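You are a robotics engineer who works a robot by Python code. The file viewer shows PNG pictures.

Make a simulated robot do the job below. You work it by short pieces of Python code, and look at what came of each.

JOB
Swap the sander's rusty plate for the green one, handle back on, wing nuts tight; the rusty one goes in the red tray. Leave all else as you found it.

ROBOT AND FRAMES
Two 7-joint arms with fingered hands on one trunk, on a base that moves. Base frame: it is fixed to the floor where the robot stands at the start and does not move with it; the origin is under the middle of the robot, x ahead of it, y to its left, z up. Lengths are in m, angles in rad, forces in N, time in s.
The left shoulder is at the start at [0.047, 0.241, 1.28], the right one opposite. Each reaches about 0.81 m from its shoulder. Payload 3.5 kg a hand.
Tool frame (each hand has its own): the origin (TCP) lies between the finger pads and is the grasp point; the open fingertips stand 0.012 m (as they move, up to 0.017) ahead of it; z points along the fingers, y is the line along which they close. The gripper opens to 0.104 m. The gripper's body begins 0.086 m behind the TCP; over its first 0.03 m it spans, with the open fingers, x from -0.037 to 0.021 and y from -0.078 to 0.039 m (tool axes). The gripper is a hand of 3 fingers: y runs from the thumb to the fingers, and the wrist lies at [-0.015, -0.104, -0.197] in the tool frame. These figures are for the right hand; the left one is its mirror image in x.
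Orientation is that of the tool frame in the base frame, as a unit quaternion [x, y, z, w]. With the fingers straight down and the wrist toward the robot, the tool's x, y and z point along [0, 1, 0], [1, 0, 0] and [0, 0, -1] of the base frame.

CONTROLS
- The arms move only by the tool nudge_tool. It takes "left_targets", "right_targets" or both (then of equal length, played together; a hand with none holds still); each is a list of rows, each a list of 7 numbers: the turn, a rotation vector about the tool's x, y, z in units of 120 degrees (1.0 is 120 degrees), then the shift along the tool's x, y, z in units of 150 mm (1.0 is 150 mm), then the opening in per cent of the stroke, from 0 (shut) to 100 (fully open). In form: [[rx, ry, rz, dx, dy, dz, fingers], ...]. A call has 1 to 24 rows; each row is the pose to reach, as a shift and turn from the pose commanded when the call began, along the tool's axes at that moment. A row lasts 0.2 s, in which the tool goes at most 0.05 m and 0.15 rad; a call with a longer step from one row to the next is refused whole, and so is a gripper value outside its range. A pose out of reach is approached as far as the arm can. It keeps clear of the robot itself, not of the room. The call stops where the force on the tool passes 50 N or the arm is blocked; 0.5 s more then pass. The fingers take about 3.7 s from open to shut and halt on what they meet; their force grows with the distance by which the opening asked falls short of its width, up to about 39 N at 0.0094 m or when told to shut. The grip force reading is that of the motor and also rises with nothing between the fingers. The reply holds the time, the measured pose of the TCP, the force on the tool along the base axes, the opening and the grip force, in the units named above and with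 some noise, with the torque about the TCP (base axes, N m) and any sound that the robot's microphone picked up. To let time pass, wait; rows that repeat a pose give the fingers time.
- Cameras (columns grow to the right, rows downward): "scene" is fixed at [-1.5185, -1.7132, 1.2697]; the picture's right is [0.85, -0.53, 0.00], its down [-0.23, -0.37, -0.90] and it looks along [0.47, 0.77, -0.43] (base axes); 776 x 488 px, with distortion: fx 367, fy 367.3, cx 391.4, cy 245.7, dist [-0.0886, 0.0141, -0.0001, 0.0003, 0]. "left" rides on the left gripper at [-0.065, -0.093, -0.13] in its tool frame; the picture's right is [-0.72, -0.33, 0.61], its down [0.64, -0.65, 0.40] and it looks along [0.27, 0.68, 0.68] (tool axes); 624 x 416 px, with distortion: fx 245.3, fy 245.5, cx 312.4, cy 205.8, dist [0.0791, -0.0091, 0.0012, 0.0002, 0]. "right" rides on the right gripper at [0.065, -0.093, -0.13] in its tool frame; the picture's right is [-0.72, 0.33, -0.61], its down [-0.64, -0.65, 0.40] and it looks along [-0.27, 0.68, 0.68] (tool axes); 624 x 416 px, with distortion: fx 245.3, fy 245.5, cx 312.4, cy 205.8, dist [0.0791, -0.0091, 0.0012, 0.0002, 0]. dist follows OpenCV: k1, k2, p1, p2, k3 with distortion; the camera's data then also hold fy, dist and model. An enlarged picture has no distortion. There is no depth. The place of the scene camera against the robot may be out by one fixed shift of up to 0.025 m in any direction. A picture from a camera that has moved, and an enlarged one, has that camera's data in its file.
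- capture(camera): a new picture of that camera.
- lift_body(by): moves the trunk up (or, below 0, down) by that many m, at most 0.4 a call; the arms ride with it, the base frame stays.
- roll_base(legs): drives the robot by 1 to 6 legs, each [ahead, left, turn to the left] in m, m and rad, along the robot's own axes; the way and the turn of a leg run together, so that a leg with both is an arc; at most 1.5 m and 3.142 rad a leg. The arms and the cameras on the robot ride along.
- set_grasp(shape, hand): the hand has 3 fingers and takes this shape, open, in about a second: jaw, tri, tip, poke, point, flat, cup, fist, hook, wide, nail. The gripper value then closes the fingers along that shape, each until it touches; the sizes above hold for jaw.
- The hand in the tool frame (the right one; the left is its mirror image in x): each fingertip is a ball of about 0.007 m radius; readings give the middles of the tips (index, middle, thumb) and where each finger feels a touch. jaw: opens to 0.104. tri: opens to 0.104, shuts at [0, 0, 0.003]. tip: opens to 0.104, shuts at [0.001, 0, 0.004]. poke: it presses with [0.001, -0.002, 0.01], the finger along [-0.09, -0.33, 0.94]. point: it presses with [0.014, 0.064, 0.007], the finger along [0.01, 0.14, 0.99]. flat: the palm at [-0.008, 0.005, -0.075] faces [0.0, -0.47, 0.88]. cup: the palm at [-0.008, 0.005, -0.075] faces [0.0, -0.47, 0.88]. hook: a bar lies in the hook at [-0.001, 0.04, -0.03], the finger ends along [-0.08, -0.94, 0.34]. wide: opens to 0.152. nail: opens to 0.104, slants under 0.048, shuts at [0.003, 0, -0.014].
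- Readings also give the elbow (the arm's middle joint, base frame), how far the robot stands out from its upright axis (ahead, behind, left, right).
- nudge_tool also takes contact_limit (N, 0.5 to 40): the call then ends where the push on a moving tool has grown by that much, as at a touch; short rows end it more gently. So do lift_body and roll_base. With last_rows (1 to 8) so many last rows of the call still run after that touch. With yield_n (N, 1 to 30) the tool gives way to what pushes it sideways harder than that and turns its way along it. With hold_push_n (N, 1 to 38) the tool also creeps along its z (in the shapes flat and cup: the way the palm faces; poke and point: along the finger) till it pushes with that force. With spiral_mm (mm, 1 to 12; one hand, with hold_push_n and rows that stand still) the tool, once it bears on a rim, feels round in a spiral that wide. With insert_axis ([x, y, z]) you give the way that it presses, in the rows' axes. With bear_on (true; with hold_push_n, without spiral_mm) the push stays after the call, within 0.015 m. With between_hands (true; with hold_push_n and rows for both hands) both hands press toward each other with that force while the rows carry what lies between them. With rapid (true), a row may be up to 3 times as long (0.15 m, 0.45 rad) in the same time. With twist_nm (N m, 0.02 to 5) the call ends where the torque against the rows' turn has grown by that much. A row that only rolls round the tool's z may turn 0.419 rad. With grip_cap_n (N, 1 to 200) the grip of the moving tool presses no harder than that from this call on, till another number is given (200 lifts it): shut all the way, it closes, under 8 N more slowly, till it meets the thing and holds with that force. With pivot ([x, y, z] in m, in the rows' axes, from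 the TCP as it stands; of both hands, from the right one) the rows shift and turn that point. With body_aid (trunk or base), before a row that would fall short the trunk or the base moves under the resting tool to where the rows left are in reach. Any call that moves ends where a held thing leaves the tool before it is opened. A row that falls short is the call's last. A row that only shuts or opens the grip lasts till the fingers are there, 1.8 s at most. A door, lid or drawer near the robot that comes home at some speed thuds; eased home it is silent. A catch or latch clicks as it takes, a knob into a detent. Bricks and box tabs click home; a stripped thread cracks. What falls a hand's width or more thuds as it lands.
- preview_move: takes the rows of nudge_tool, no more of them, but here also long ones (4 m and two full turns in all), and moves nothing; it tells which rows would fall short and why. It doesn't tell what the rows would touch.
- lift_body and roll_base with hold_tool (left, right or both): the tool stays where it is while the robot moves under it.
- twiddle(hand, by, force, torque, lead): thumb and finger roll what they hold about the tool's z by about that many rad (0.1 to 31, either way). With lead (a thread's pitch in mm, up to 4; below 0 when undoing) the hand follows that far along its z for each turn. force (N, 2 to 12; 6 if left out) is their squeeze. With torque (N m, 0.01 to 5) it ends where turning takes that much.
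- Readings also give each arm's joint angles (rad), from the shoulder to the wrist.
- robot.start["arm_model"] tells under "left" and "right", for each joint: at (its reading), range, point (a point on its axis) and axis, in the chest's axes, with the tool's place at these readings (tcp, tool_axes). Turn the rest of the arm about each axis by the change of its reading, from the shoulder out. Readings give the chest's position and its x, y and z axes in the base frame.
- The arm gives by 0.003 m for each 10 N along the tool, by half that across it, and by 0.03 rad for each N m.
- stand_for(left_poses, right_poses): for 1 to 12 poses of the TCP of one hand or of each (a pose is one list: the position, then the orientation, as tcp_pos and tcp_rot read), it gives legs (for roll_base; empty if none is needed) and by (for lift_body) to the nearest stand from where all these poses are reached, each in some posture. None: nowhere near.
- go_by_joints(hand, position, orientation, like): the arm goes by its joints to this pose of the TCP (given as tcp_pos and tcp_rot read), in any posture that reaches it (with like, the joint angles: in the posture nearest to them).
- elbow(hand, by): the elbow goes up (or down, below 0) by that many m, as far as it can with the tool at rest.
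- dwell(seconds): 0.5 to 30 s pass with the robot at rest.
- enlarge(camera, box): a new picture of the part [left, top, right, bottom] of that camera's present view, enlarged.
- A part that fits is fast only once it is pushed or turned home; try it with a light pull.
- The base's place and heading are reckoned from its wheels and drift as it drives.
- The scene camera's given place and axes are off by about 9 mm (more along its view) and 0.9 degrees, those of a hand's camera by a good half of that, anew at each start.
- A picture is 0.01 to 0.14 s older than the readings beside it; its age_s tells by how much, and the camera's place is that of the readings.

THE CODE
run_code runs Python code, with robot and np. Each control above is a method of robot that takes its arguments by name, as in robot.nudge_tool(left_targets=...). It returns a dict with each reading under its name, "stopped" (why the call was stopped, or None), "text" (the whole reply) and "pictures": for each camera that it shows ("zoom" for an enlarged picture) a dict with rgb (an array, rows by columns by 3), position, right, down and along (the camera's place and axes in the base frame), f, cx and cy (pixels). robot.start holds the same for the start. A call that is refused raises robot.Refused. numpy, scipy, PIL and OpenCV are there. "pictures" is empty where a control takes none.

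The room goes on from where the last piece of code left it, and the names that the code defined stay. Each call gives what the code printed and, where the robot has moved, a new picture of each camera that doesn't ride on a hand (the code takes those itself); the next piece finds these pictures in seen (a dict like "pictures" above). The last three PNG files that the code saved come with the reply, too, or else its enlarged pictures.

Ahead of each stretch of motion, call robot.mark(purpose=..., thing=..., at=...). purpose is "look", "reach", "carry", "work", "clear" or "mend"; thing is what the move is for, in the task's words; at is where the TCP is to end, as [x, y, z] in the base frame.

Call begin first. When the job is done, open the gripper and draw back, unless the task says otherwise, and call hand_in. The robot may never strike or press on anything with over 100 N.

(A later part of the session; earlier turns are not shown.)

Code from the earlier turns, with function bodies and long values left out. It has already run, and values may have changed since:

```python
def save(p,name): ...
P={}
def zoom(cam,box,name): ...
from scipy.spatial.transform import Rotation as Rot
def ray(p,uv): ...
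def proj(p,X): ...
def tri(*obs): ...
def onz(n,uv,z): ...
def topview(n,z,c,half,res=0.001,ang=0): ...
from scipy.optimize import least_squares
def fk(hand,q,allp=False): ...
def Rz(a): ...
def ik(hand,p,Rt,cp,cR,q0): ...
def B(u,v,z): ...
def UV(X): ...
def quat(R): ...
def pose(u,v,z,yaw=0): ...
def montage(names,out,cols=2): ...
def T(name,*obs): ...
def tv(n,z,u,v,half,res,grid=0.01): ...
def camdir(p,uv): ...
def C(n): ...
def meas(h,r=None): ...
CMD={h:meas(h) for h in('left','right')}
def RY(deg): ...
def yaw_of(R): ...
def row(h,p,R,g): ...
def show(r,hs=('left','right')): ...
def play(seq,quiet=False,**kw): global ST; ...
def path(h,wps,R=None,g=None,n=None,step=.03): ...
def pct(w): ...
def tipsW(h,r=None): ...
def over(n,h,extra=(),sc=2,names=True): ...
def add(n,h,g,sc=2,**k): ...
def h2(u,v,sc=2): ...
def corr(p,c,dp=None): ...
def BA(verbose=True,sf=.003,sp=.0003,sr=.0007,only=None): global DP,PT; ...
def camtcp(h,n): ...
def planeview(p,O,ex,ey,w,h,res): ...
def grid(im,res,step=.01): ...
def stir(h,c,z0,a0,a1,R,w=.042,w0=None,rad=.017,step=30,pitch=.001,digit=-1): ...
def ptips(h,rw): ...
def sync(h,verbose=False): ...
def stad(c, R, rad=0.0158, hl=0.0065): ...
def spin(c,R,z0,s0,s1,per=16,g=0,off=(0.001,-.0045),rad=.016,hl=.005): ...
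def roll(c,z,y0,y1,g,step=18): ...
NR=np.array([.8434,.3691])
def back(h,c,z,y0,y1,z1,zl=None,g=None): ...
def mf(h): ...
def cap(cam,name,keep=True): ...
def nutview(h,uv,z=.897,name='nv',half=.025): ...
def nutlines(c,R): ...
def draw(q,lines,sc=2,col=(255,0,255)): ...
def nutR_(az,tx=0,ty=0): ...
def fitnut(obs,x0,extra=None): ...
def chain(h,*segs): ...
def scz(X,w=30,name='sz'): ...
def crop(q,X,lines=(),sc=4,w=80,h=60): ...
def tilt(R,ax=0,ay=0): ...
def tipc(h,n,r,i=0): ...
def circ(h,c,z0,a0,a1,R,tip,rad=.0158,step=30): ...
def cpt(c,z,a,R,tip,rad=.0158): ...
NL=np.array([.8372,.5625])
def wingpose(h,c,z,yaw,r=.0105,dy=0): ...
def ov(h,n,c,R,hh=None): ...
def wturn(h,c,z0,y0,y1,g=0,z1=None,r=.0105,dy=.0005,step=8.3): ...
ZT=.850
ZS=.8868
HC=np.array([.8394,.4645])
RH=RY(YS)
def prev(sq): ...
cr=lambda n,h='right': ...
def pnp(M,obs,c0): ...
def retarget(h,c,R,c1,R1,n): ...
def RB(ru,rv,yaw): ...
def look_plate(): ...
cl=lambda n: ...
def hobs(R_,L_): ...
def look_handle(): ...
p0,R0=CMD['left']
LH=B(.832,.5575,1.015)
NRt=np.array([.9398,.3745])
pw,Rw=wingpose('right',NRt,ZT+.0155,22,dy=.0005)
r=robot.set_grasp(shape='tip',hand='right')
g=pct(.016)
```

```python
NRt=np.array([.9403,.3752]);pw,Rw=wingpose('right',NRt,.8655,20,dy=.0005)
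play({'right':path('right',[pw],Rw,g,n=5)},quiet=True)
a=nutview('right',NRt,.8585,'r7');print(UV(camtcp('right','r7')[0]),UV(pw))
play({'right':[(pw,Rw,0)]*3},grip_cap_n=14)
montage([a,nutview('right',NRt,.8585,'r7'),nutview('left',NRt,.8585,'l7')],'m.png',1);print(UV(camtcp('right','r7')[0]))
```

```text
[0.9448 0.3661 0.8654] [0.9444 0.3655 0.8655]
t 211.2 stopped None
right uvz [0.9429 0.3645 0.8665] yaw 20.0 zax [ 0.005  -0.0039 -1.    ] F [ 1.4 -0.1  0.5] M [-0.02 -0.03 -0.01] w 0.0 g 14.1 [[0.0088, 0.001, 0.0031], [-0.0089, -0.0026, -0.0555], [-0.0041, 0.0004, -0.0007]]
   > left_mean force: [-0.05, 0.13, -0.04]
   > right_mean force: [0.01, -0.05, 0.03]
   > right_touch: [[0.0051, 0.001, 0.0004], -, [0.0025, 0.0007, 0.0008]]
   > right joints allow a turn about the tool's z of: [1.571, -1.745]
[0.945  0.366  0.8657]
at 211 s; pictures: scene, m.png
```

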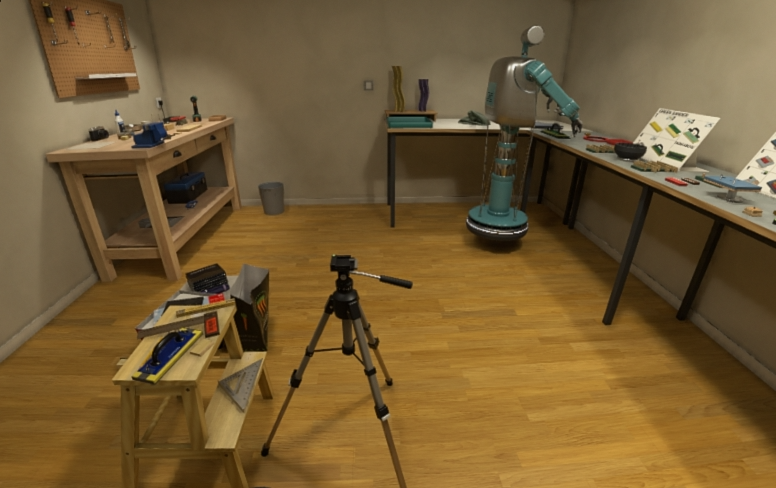

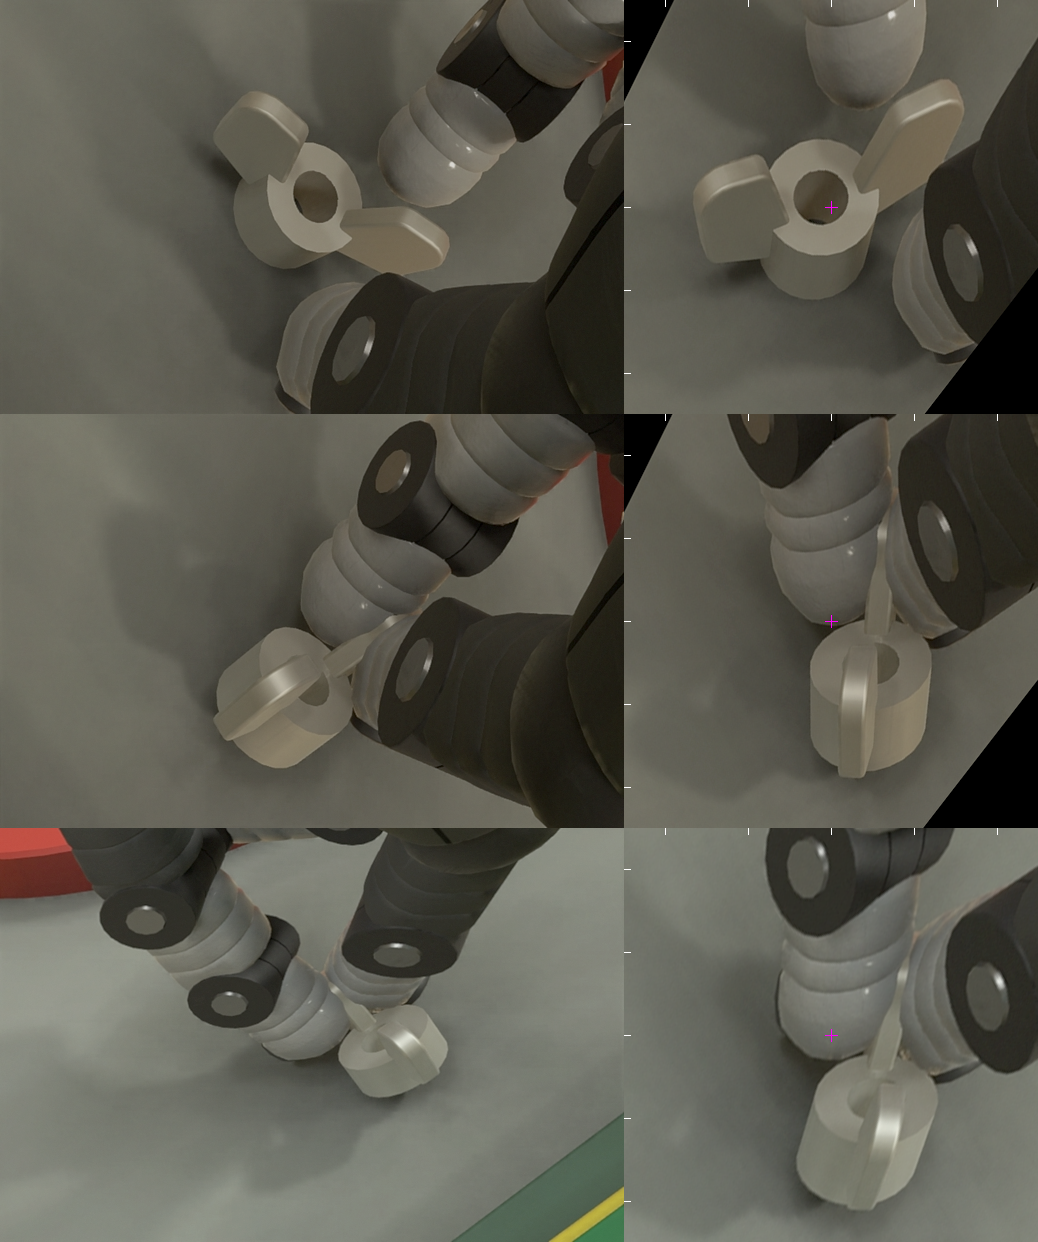

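```python
oR=[((0,0,8.5),(309,684-414)),((4.5,0,8.5),(331,669-414)),((-14.8,0,8.5),(222,730-414)),((-15.7,0,17.2),(272,688-414)),((-7.5,0,17.5),(318,660-414))]
oL=[((0,0,8.5),(386,1038-828)),((4.5,0,8.5),(367,1029-828)),((-14.8,0,8.5),(429,1079-828)),((-15.7,0,17.2),(412,1043-828))]
x=fitnut([(P['l7c'],oL),(P['r7c'],oR)],np.r_[B(.933,.370,.86),-5,0,25]);R=nutR_(*x[3:6])
print('lowest',min(l[:,2].min() for l in nutlines(x[:3],R)))
q=scz(x[:3])
montage([draw(P['r7c'],nutlines(x[:3]-x[6:],R),1),draw(P['l7c'],nutlines(x[:3]+x[6:],R),1),crop(q,x[:3],w=70,h=50),crop(q,x[:3],nutlines(x[:3],R),w=70,h=50)],'m.png',2)
```

```text
nut [0.925  0.3738 0.8709] [-10.4788  -9.5707  14.2455] [-0.0008  0.0013 -0.0008] cost 6.972623052786417
lowest 0.8607109844953463
at 211 s; pictures: m.png
```

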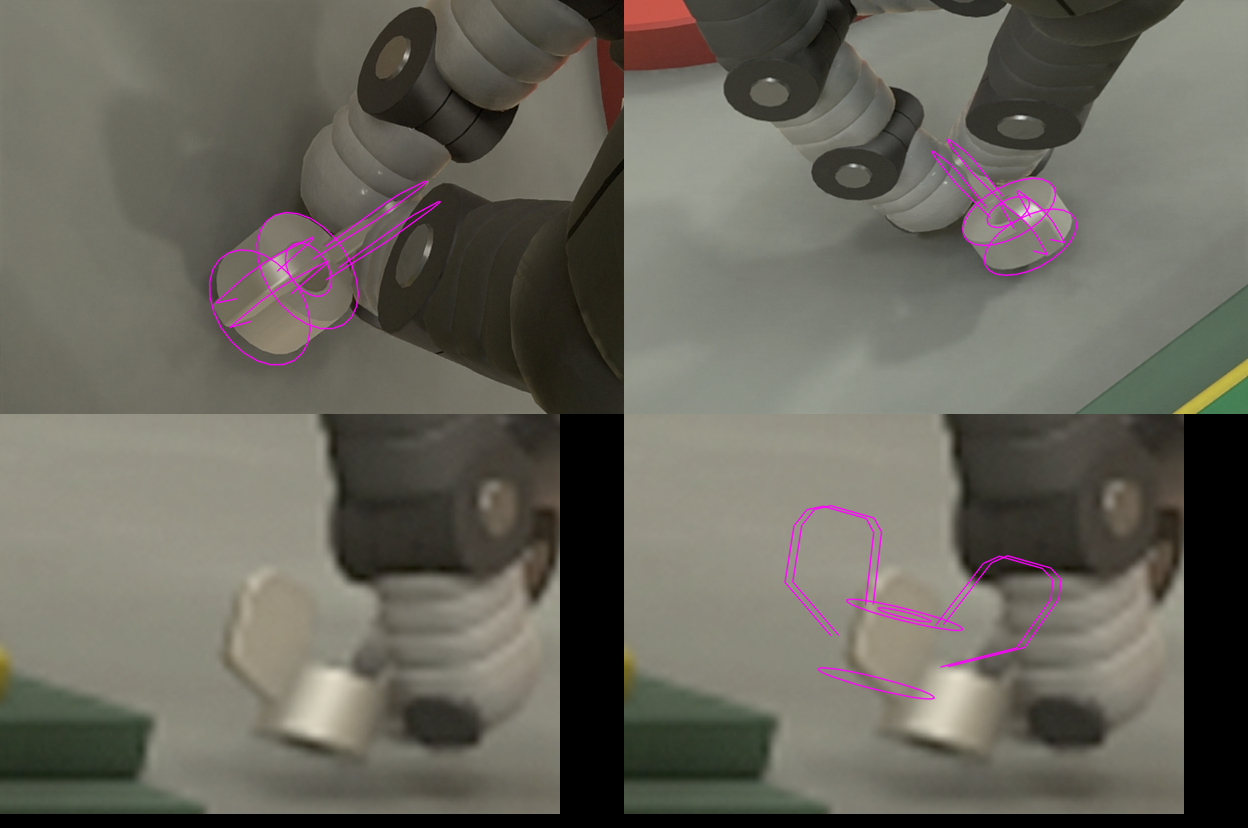

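```python
robot.mark(purpose='mend',thing='right wing nut',at=pw.tolist())
play({'right':[(pw-[0,0,.0015],Rw,0),(pw-[0,0,.0025],Rw,0),(pw-[0,0,.0025],Rw,pct(.02))]},grip_cap_n=5)
montage([nutview('right',NRt,.8585,'r7'),nutview('left',NRt,.8585,'l7')],'m.png',1);print(UV(camtcp('right','r7')[0]),UV(CMD['right'][0]))
```

```text
t 213.1 stopped None
right uvz [0.9449 0.3645 0.8629] yaw 20.0 zax [ 0.005  -0.0039 -1.    ] F [ 0.2  0.3 -0.3] M [-0.02 -0.   -0.01] w 0.0176 g 0.1 [[-0.0002, 0.0171, 0.0046], [-0.0088, -0.004, -0.0468], [0.0001, -0.0183, 0.0032]]
   > right joints allow a turn about the tool's z of: [1.745, -1.745]
[0.9467 0.3656 0.8639] [0.9444 0.3655 0.863 ]
at 213 s; pictures: scene, m.png
```

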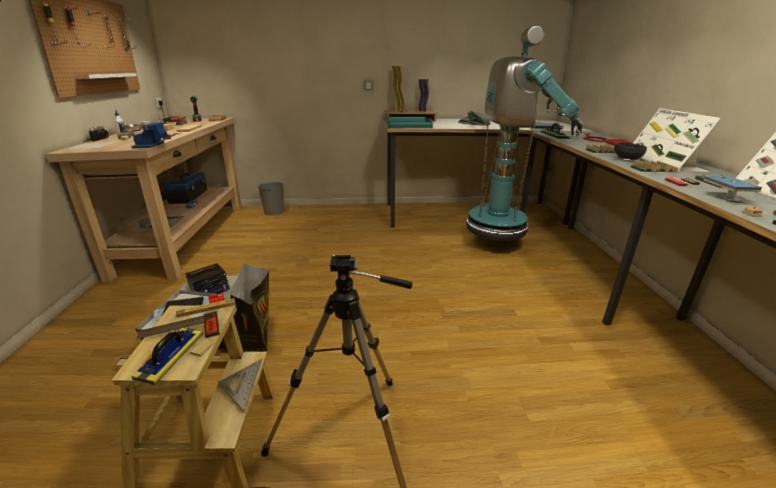

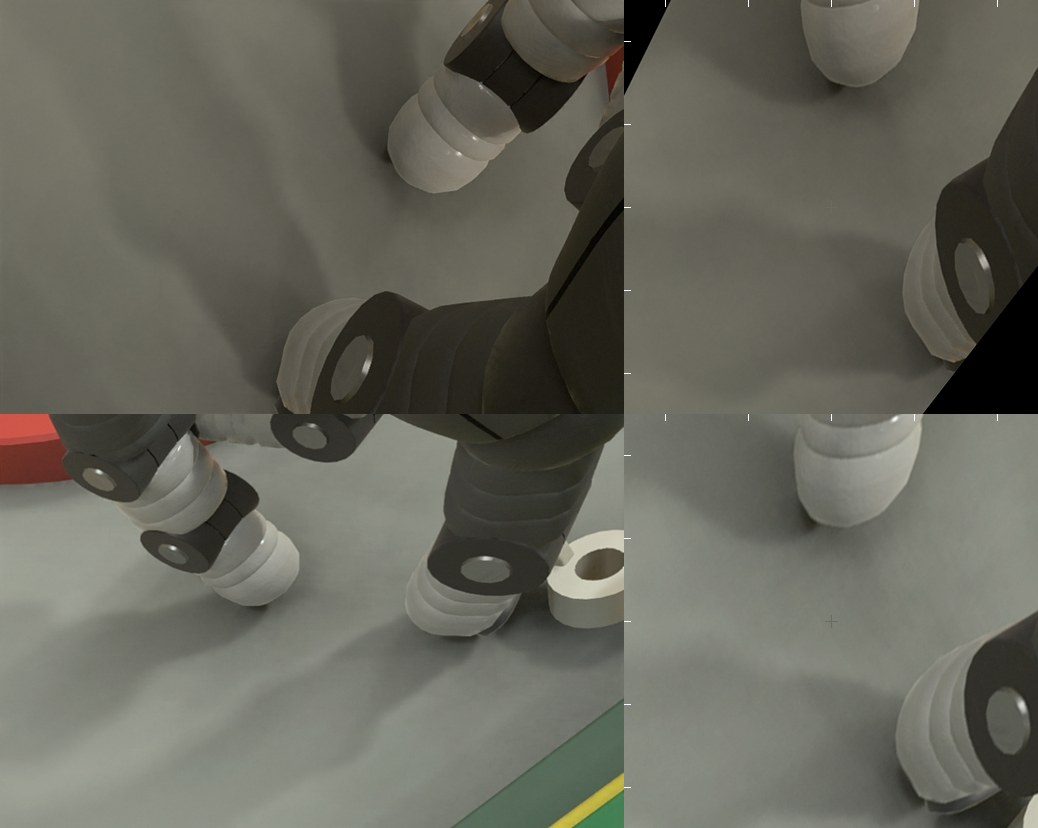

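```python
X=UV(onz(P['l7c'],(599,563-414),.8585));print(X);N2=X[:2]
montage([nutview('right',N2,.8585,'r7',.03),nutview('left',N2,.8585,'l7',.03)],'m.png',1);save(scz(B(*N2,.86),30),'sz.png')
```

```text
[0.9155 0.345  0.8585]
at 213 s; pictures: m.png, sz.png
```

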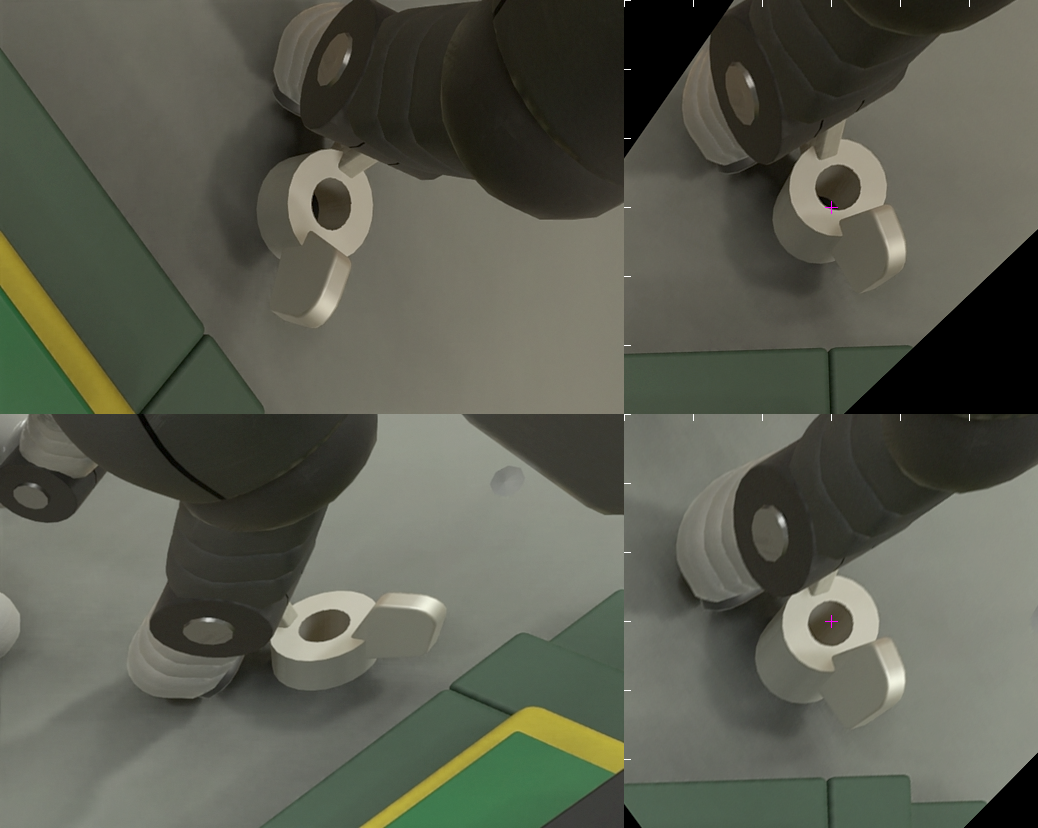

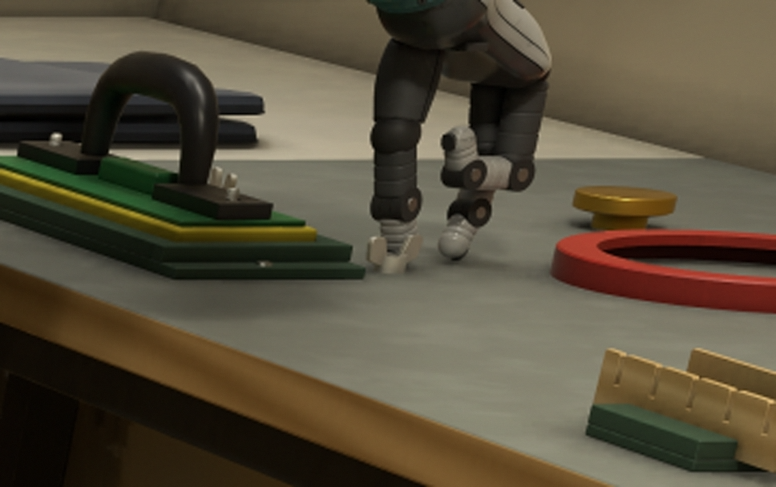

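```python
NRt=np.array([.917,.3442]);pw,Rw=wingpose('right',NRt,.8655,109,dy=.0005);p0=CMD['right'][0];g=pct(.016)
sq=chain('right',[(p0+B(.001,.001,.005),RY(20),g),(p0+B(.001,.001,.015),RY(23),g),(p0+B(0,0,.024),RY(29),g)],lambda:path('right',[pw+[0,0,.021]],Rw,g,n=13));prev({'right':sq});play({'right':sq})
montage([nutview('right',NRt,.8585,'r7'),nutview('left',NRt,.8585,'l7')],'m.png',1);print(UV(camtcp('right','r7')[0]),UV(CMD['right'][0]))
```

```text
['every row is in reach']
t 216.8 stopped None
right uvz [0.9263 0.348  0.8876] yaw 109.1 zax [ 0.001   0.0027 -1.    ] F [-0.1  0.3  0.8] M [-0.01 -0.02 -0.03] w 0.014 g 0.0 [[0.0002, 0.0149, 0.0048], [-0.0088, -0.004, -0.0468], [-0.0003, -0.0152, 0.0033]]
   > right joints allow a turn about the tool's z of: [3.665, -0.524]
[0.9289 0.3485 0.8868] [0.9268 0.3481 0.8865]
at 217 s; pictures: scene, m.png
```

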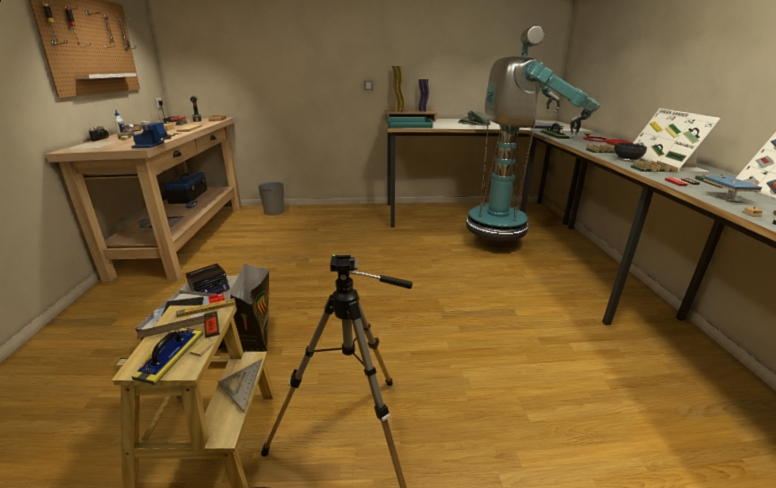

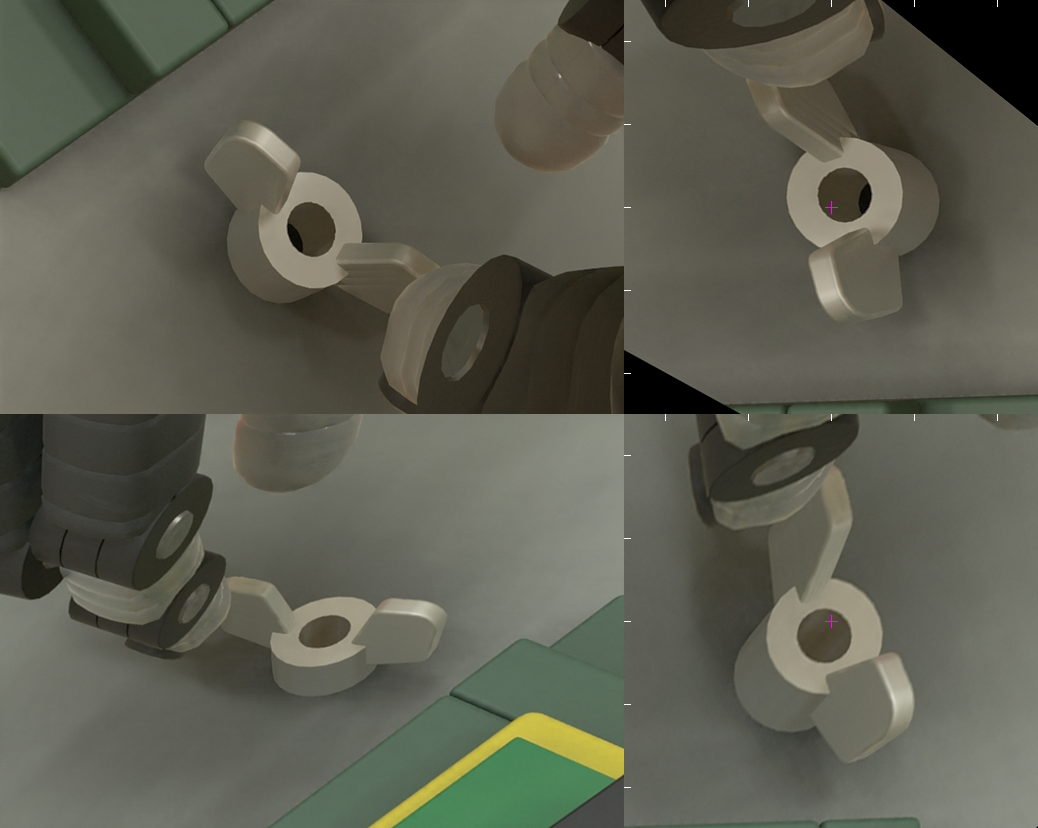

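```python
NRt=np.array([.9165,.3429]);pw,Rw=wingpose('right',NRt,.8650,109,dy=.0003);g=pct(.013)
play({'right':path('right',[pw+[0,0,.012],pw],Rw,g,n=5)})
a=nutview('right',NRt,.858,'r7');b=nutview('left',NRt,.858,'l7')
q=scz(B(*NRt,.86));tw=tipsW('right')
montage([a,b,crop(q,B(*NRt,.86),w=120,h=50)],'m.png',1);print(UV(camtcp('right','r7')[0]),UV(CMD['right'][0]))
```

```text
t 218.1 stopped None
right uvz [0.9273 0.3461 0.8657] yaw 109.0 zax [ 0.001   0.0027 -1.    ] F [-0.7  0.5 -0.5] M [0.   0.01 0.01] w 0.0109 g 0.1 [[0.0014, 0.0142, 0.0047], [-0.0088, -0.004, -0.0468], [0.0002, -0.0136, 0.0035]]
   > right joints allow a turn about the tool's z of: [3.665, -0.524]
[0.9292 0.3469 0.8639] [0.9263 0.3466 0.865 ]
at 218 s; pictures: scene, m.png
```

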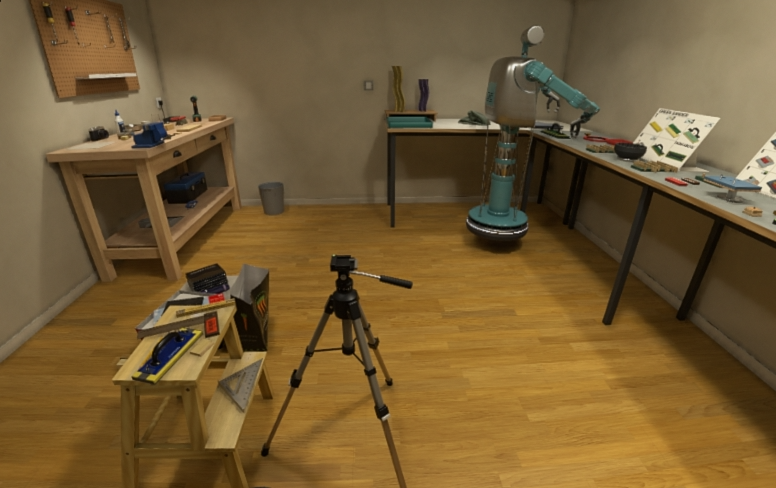

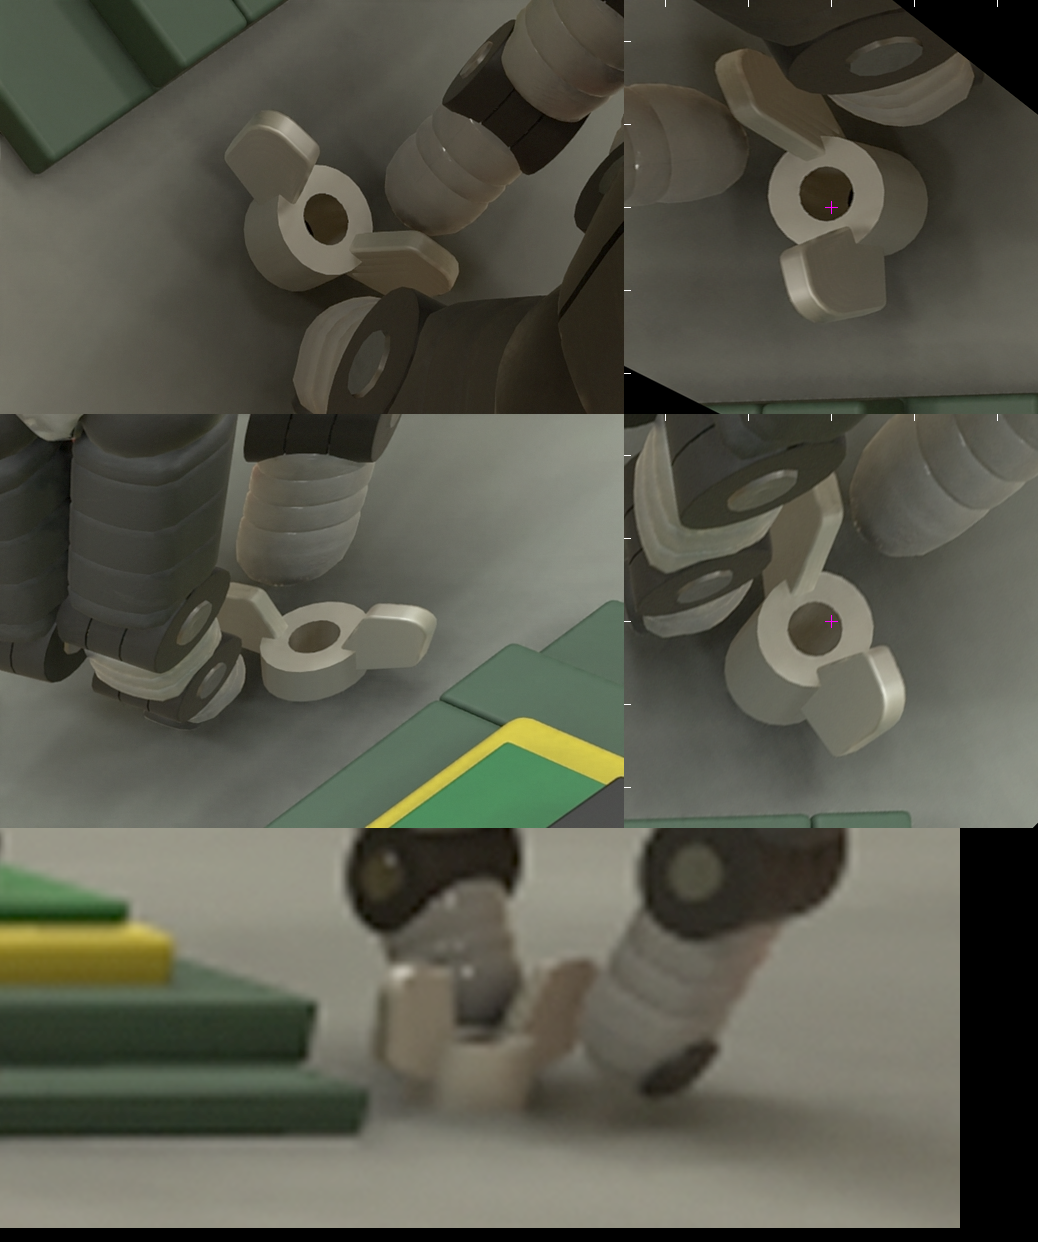

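```python
play({'right':[(pw,Rw,0)]*3},grip_cap_n=6)
a=nutview('right',NRt,.858,'r7');b=nutview('left',NRt,.858,'l7');q=scz(B(*NRt,.86))
montage([a,b,crop(q,B(*NRt,.86),w=120,h=50)],'m.png',1);print(UV(camtcp('right','r7')[0]),UV(CMD['right'][0]))
```

```text
t 219.5 stopped None
right uvz [0.9272 0.346  0.8659] yaw 109.0 zax [ 0.0018  0.0008 -1.    ] F [-0.7 -0.5  0.1] M [ 0.01  0.02 -0.03] w 0.0 g 5.9 [[0.0019, 0.0053, 0.0036], [-0.0092, -0.0037, -0.0523], [-0.0002, -0.0079, 0.0032]]
   > left_mean force: [0.11, 0.06, 0.07]
   > right_mean force: [0.12, -0.19, -0.07]
   > right_touch: [[0.0005, 0.0007, 0.0037], -, [-0.0003, -0.003, 0.0038]]
   > right joints allow a turn about the tool's z of: [3.665, -0.524]
[0.9291 0.3468 0.864 ] [0.9263 0.3466 0.865 ]
at 219 s; pictures: scene, m.png
```

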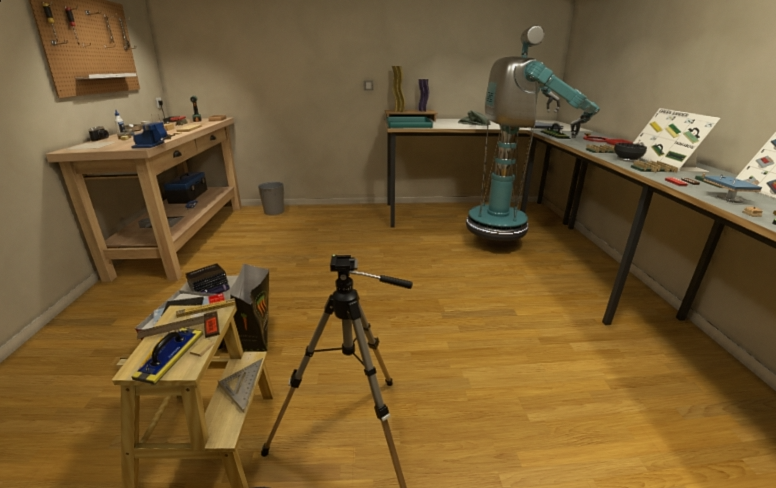

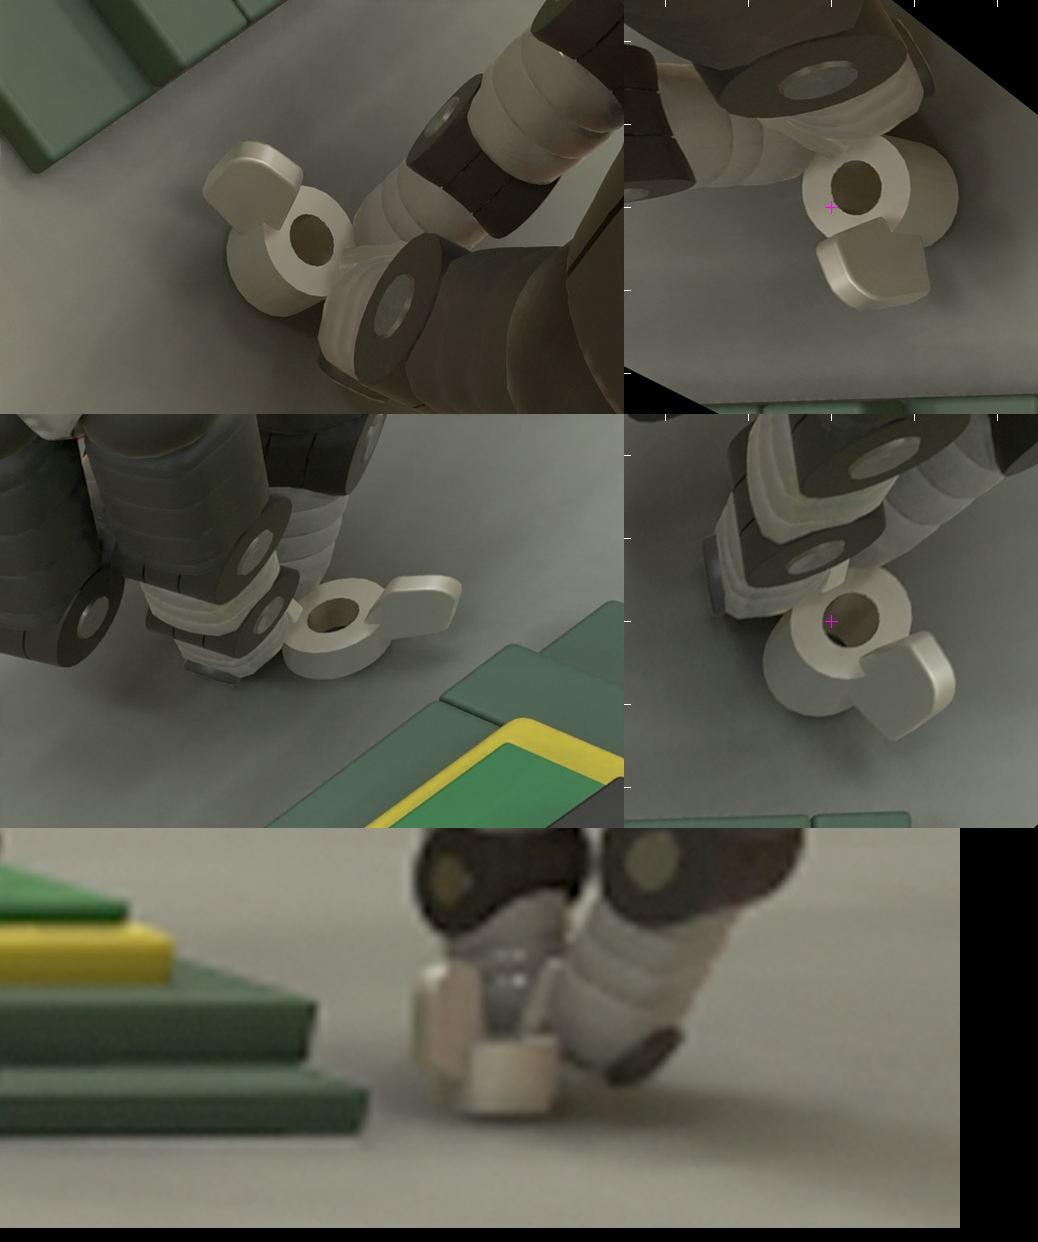

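```python
def hubpose(c,z,R,off): return B(*c,z)-R@np.r_[off[:2],0]
OFF=np.array([.0119,-.0032]);R1=RY(212);p1=hubpose([.8425,.3688],.909,R1,OFF)
robot.mark(purpose='carry',thing='right wing nut',at=(p1-[0,0,.008]).tolist())
p0=CMD['right'][0]
sq=chain('right',lambda:path('right',[p0+[0,0,.012],p0+B(-.008,.002,.04),B(.885,.357,.914)],RY(140),0,n=11),lambda:path('right',[p1],R1,0,n=11));prev({'right':sq});play({'right':sq})
def look_nut(h,c,z):
    o='left' if h=='right' else 'right'
    a=nutview(h,c,z,'own');b=nutview(o,c,z,'oth');q=scz(B(*c,z))
    montage([draw(P['ownc'],[]),draw(P['othc'],[])],'m.png',1);montage([np.hstack([a[:,624:],b[:,624:]]),crop(q,B(*c,z),w=104,h=50)],'m2.png',1)
    print('cam tcp',UV(camtcp(h,'own')[0]),'cmd',UV(CMD[h][0]))
look_nut('right',NR,.897)
```

```text
['every row is in reach']
t 224.3 stopped None
right uvz [0.8344 0.3764 0.9097] yaw -147.9 zax [-0.0024 -0.0015 -1.    ] F [-0.4 -0.3 -0.3] M [-0.03 -0.01 -0.03] w 0.0 g 6.1 [[0.0019, 0.0053, 0.0036], [-0.0096, -0.0025, -0.0573], [-0.0002, -0.0079, 0.0032]]
   > right_touch: [[0.0018, 0.0013, 0.0041], -, [0.0015, -0.0017, 0.004]]
   > right joints allow a turn about the tool's z of: [4.189, -0.698]
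cam tcp [0.835  0.3782 0.909 ] cmd [0.8335 0.3772 0.909 ]
at 224 s; pictures: scene, m.png, m2.png
```

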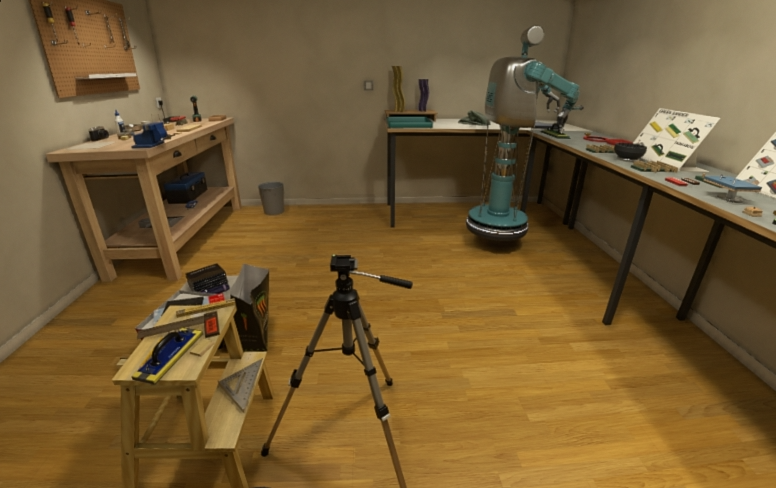

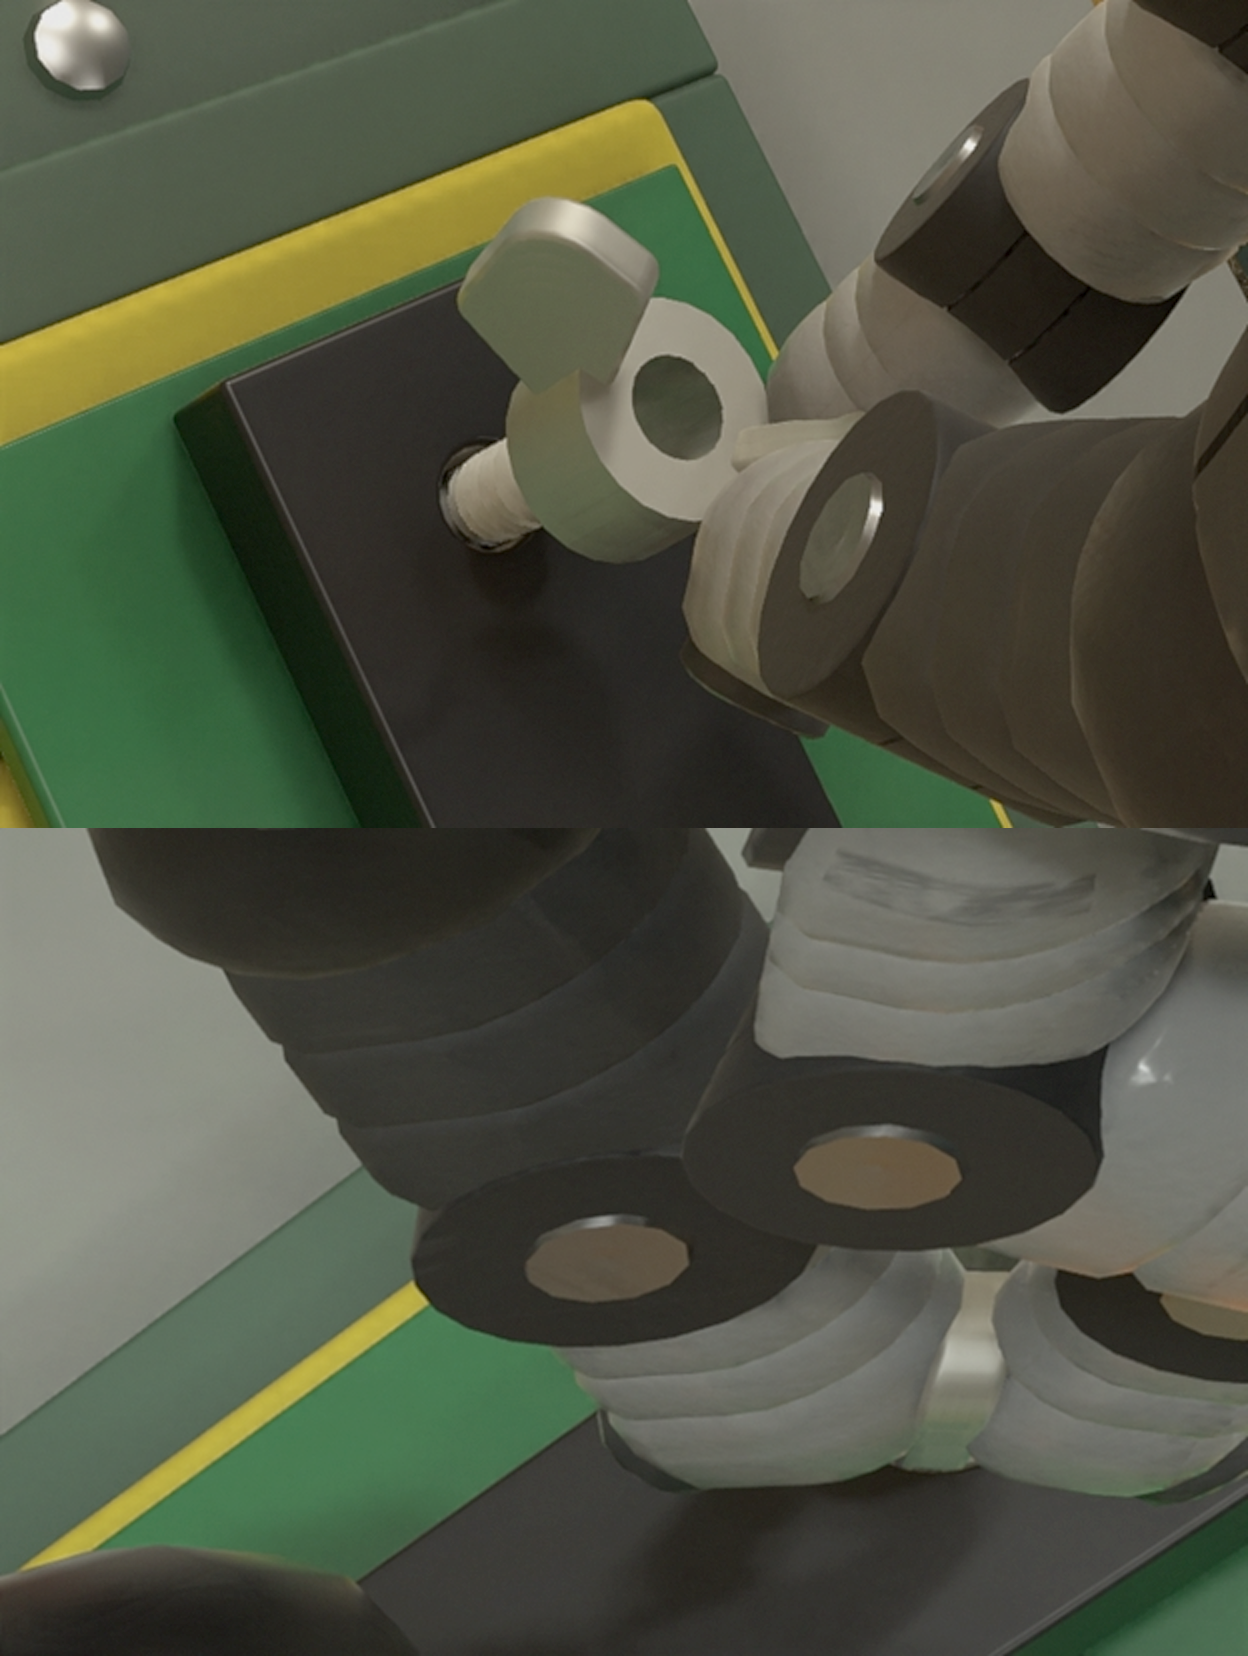

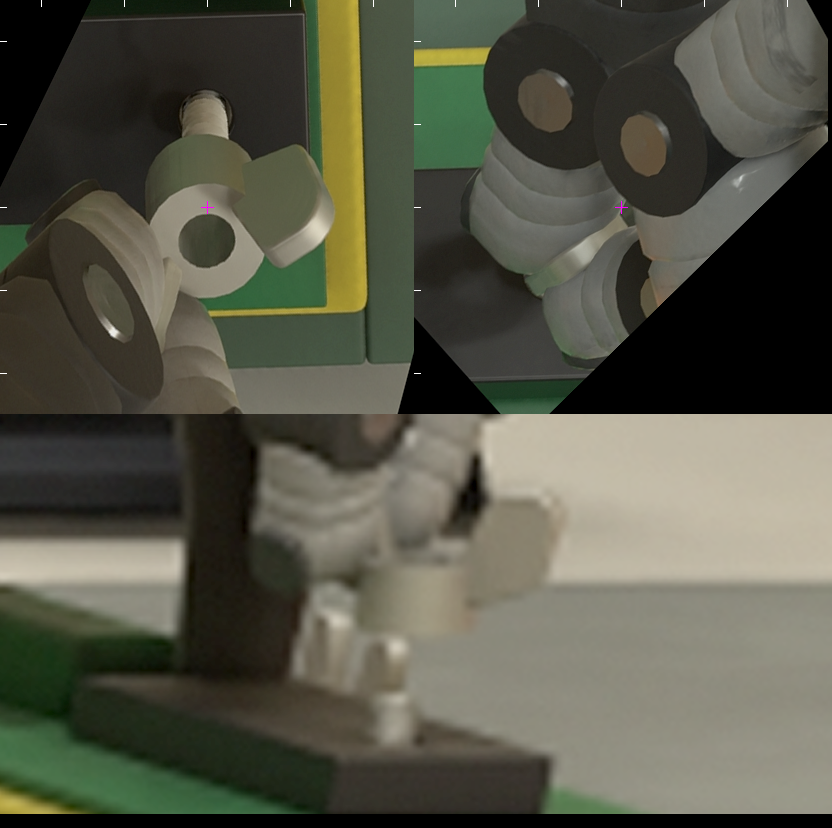

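```python
from scipy.ndimage import gaussian_filter,map_coordinates
def snap(q,pts):
    im=np.asarray(q['rgb']).astype(float);gx=np.stack([gaussian_filter(im[...,c],.9,order=(0,1)) for c in range(3)]);gy=np.stack([gaussian_filter(im[...,c],.9,order=(1,0)) for c in range(3)])
    mag=np.sqrt((gx**2+gy**2).sum(0));out=[]
    for p in pts:
        u,v=h2(*p);s=(slice(None),slice(int(v)-1,int(v)+3),slice(int(u)-1,int(u)+3));G=np.c_[gx[s].ravel(),gy[s].ravel()];n=np.linalg.eigh(G.T@G)[1][:,1]
        t=np.linspace(-1.6,1.6,33);m=map_coordinates(mag,[v+t*n[1],u+t*n[0]],order=3);k=m.argmax();k=k if 0<k<32 else 16
        out.append((u+t[k]*n[0],v+t[k]*n[1]))
    return out
def circres(q,pts,c,ax,rad):
    o=[]
    for uv in pts:
        p,d=ray(q,uv);X=p+d*((c-p)@ax)/(d@ax);o.append(np.linalg.norm(X-c)-rad)
    return np.array(o)
q=C('r4a');E=[snap(q,e) for e in ([(523,580),(530,560),(546,553),(567,561),(579,590),(573,613),(557,621),(535,609)],[(550,517),(585,533),(606,565),(612,595),(490,570),(494,603),(513,638),(545,658),(575,657)],[(455,567),(447,600),(455,635),(480,666),(510,676)])];ez=np.array([0,0,1.])
s=least_squares(lambda x:np.r_[circres(q,E[0],np.r_[x[:2],.8894],ez,x[2]),circres(q,E[1],np.r_[x[:2],.8894],ez,x[3]),circres(q,E[2],np.r_[x[:2],.8894-x[4]],ez,x[3])]*1e4,np.r_[PT['nutR'][:2],.0032,.007,.0085],x_scale=.001);ND=s.x[2:];print('dims',ND,np.abs(s.fun).max())
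def fitrim(q,hole,top,bot,pts,x0,extra=None):
    E=[snap(q,e) for e in (hole,top,bot)]
    def f(x):
        R=nutR_(*x[3:6]);a=R[:,2];o=[circres(q,E[0],x[:3],a,ND[0])/6e-5,circres(q,E[1],x[:3],a,ND[1])/6e-5,circres(q,E[2],x[:3]-a*ND[2],a,ND[1])/6e-5]
        for m,uv in pts:
            X=x[:3]+R@((np.array(m)-[0,0,8.5])*1e-3);p,d=ray(q,h2(*uv));v=X-p;o.append((v-d*(v@d))/.0005)
        if extra:o.append(extra(x,R))
        return np.concatenate(o)
    s=least_squares(f,x0,x_scale=[.001]*3+[1]*3,loss='soft_l1');x=s.x;R=nutR_(*x[3:6]);sd=np.sqrt(np.diag(np.linalg.inv(s.jac.T@s.jac)))
    print('top',UV(x[:3]),'bottom',UV(x[:3]-R[:,2]*ND[2]),'az,tx,ty',x[3:],'axis',UV(R[:,2]),'sd',sd,'cost',s.cost);return x[:3],R
q=P['ownc']
cN,RN=fitrim(q,[(633,400),(640,373),(665,355),(697,366),(717,392),(722,420),(712,448),(688,460),(660,451),(640,428)],[(660,297),(700,308),(735,335),(757,370),(767,405),(581,385),(583,420),(595,452),(618,484),(650,508),(688,521)],[(520,384),(508,410),(506,440),(512,475),(528,510),(552,537),(580,555),(615,562),(650,558)],[((14.8,1.4,8.5),(459,305)),((6.86,1.4,8.5),(581,370)),((4.5,1.4,8.5),(607,384))],np.r_[B(*NR,.902),310,0,0])
print('stud base',UV(onz(q,h2(490,494),.8809)),'foot corner',UV(onz(q,h2(228,382),.8809)),UV(PT['footRoF']),'rivet',UV(onz(q,h2(82,44),PT['rivR'][2])),UV(PT['rivR']),'plate NR',UV(onz(q,h2(677,163),.8727)))
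sb=onz(q,h2(490,494),.8809);a_=np.radians(np.arange(0,361,20));stl=[sb+np.c_[.003*np.cos(a_),.003*np.sin(a_),np.full(len(a_),z_)] for z_ in(0,.005)]
montage([draw(q,nutlines(cN,RN)+stl)[100:700,300:1000],crop(P['szc'],cN-[0,0,.008],nutlines(cN,RN)+stl,sc=6,w=55,h=50)],'m.png',2)
```

```text
dims [0.0032 0.007  0.008 ] 1.8024153411878332
top [0.8437 0.3694 0.9029] bottom [0.8443 0.3697 0.895 ] az,tx,ty [310.7152   4.7844  -1.0105] axis [-0.0747 -0.0411  0.9964] sd [0.0002 0.0001 0.0003 2.2626 0.2645 0.3959] cost 10.351711778604663
stud base [0.844  0.3688 0.8809] foot corner [0.8579 0.3556 0.8809] [0.8572 0.3566 0.8809] rivet [0.845  0.3259 0.8573] [0.8445 0.3263 0.8573] plate NR [0.8119 0.3516 0.8727]
at 224 s; pictures: m.png
```

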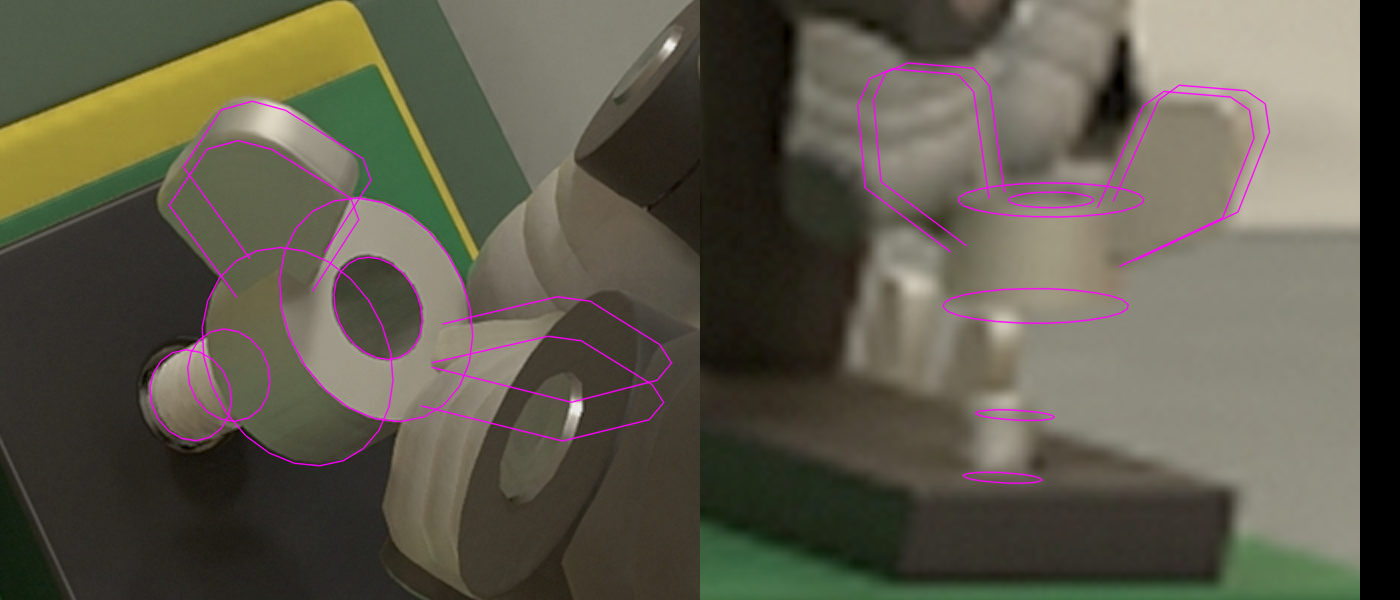

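```python
def level(R):
    a=R[:,2];v=np.cross(a,[0,0,1]);return Rot.from_rotvec(v/np.linalg.norm(v)*np.arccos(a[2])).as_matrix()@R
p1,R1=retarget('right',cN,RN,B(.8444,.3688,.8965),level(RN),'own');print(UV(p1))
play({'right':path('right',[p1],R1,0,n=5)})
look_nut('right',NR,.892)
```

```text
[0.8346 0.3769 0.9028]
t 225.6 stopped None
right uvz [0.8347 0.3761 0.9023] yaw -148.0 zax [-0.0731 -0.0456 -0.9963] F [ 0.1  0.  -0.3] M [-0.   -0.04 -0.01] w 0.0 g 5.9 [[0.0019, 0.0053, 0.0036], [-0.0096, -0.0025, -0.0573], [-0.0002, -0.0079, 0.0032]]
   > right_touch: [[0.0009, 0.0009, 0.0046], -, [0.0009, -0.0022, 0.0038]]
   > right joints allow a turn about the tool's z of: [5.236, -0.349]
cam tcp [0.8366 0.3764 0.903 ] cmd [0.8346 0.3769 0.9028]
at 226 s; pictures: scene, m.png, m2.png
```

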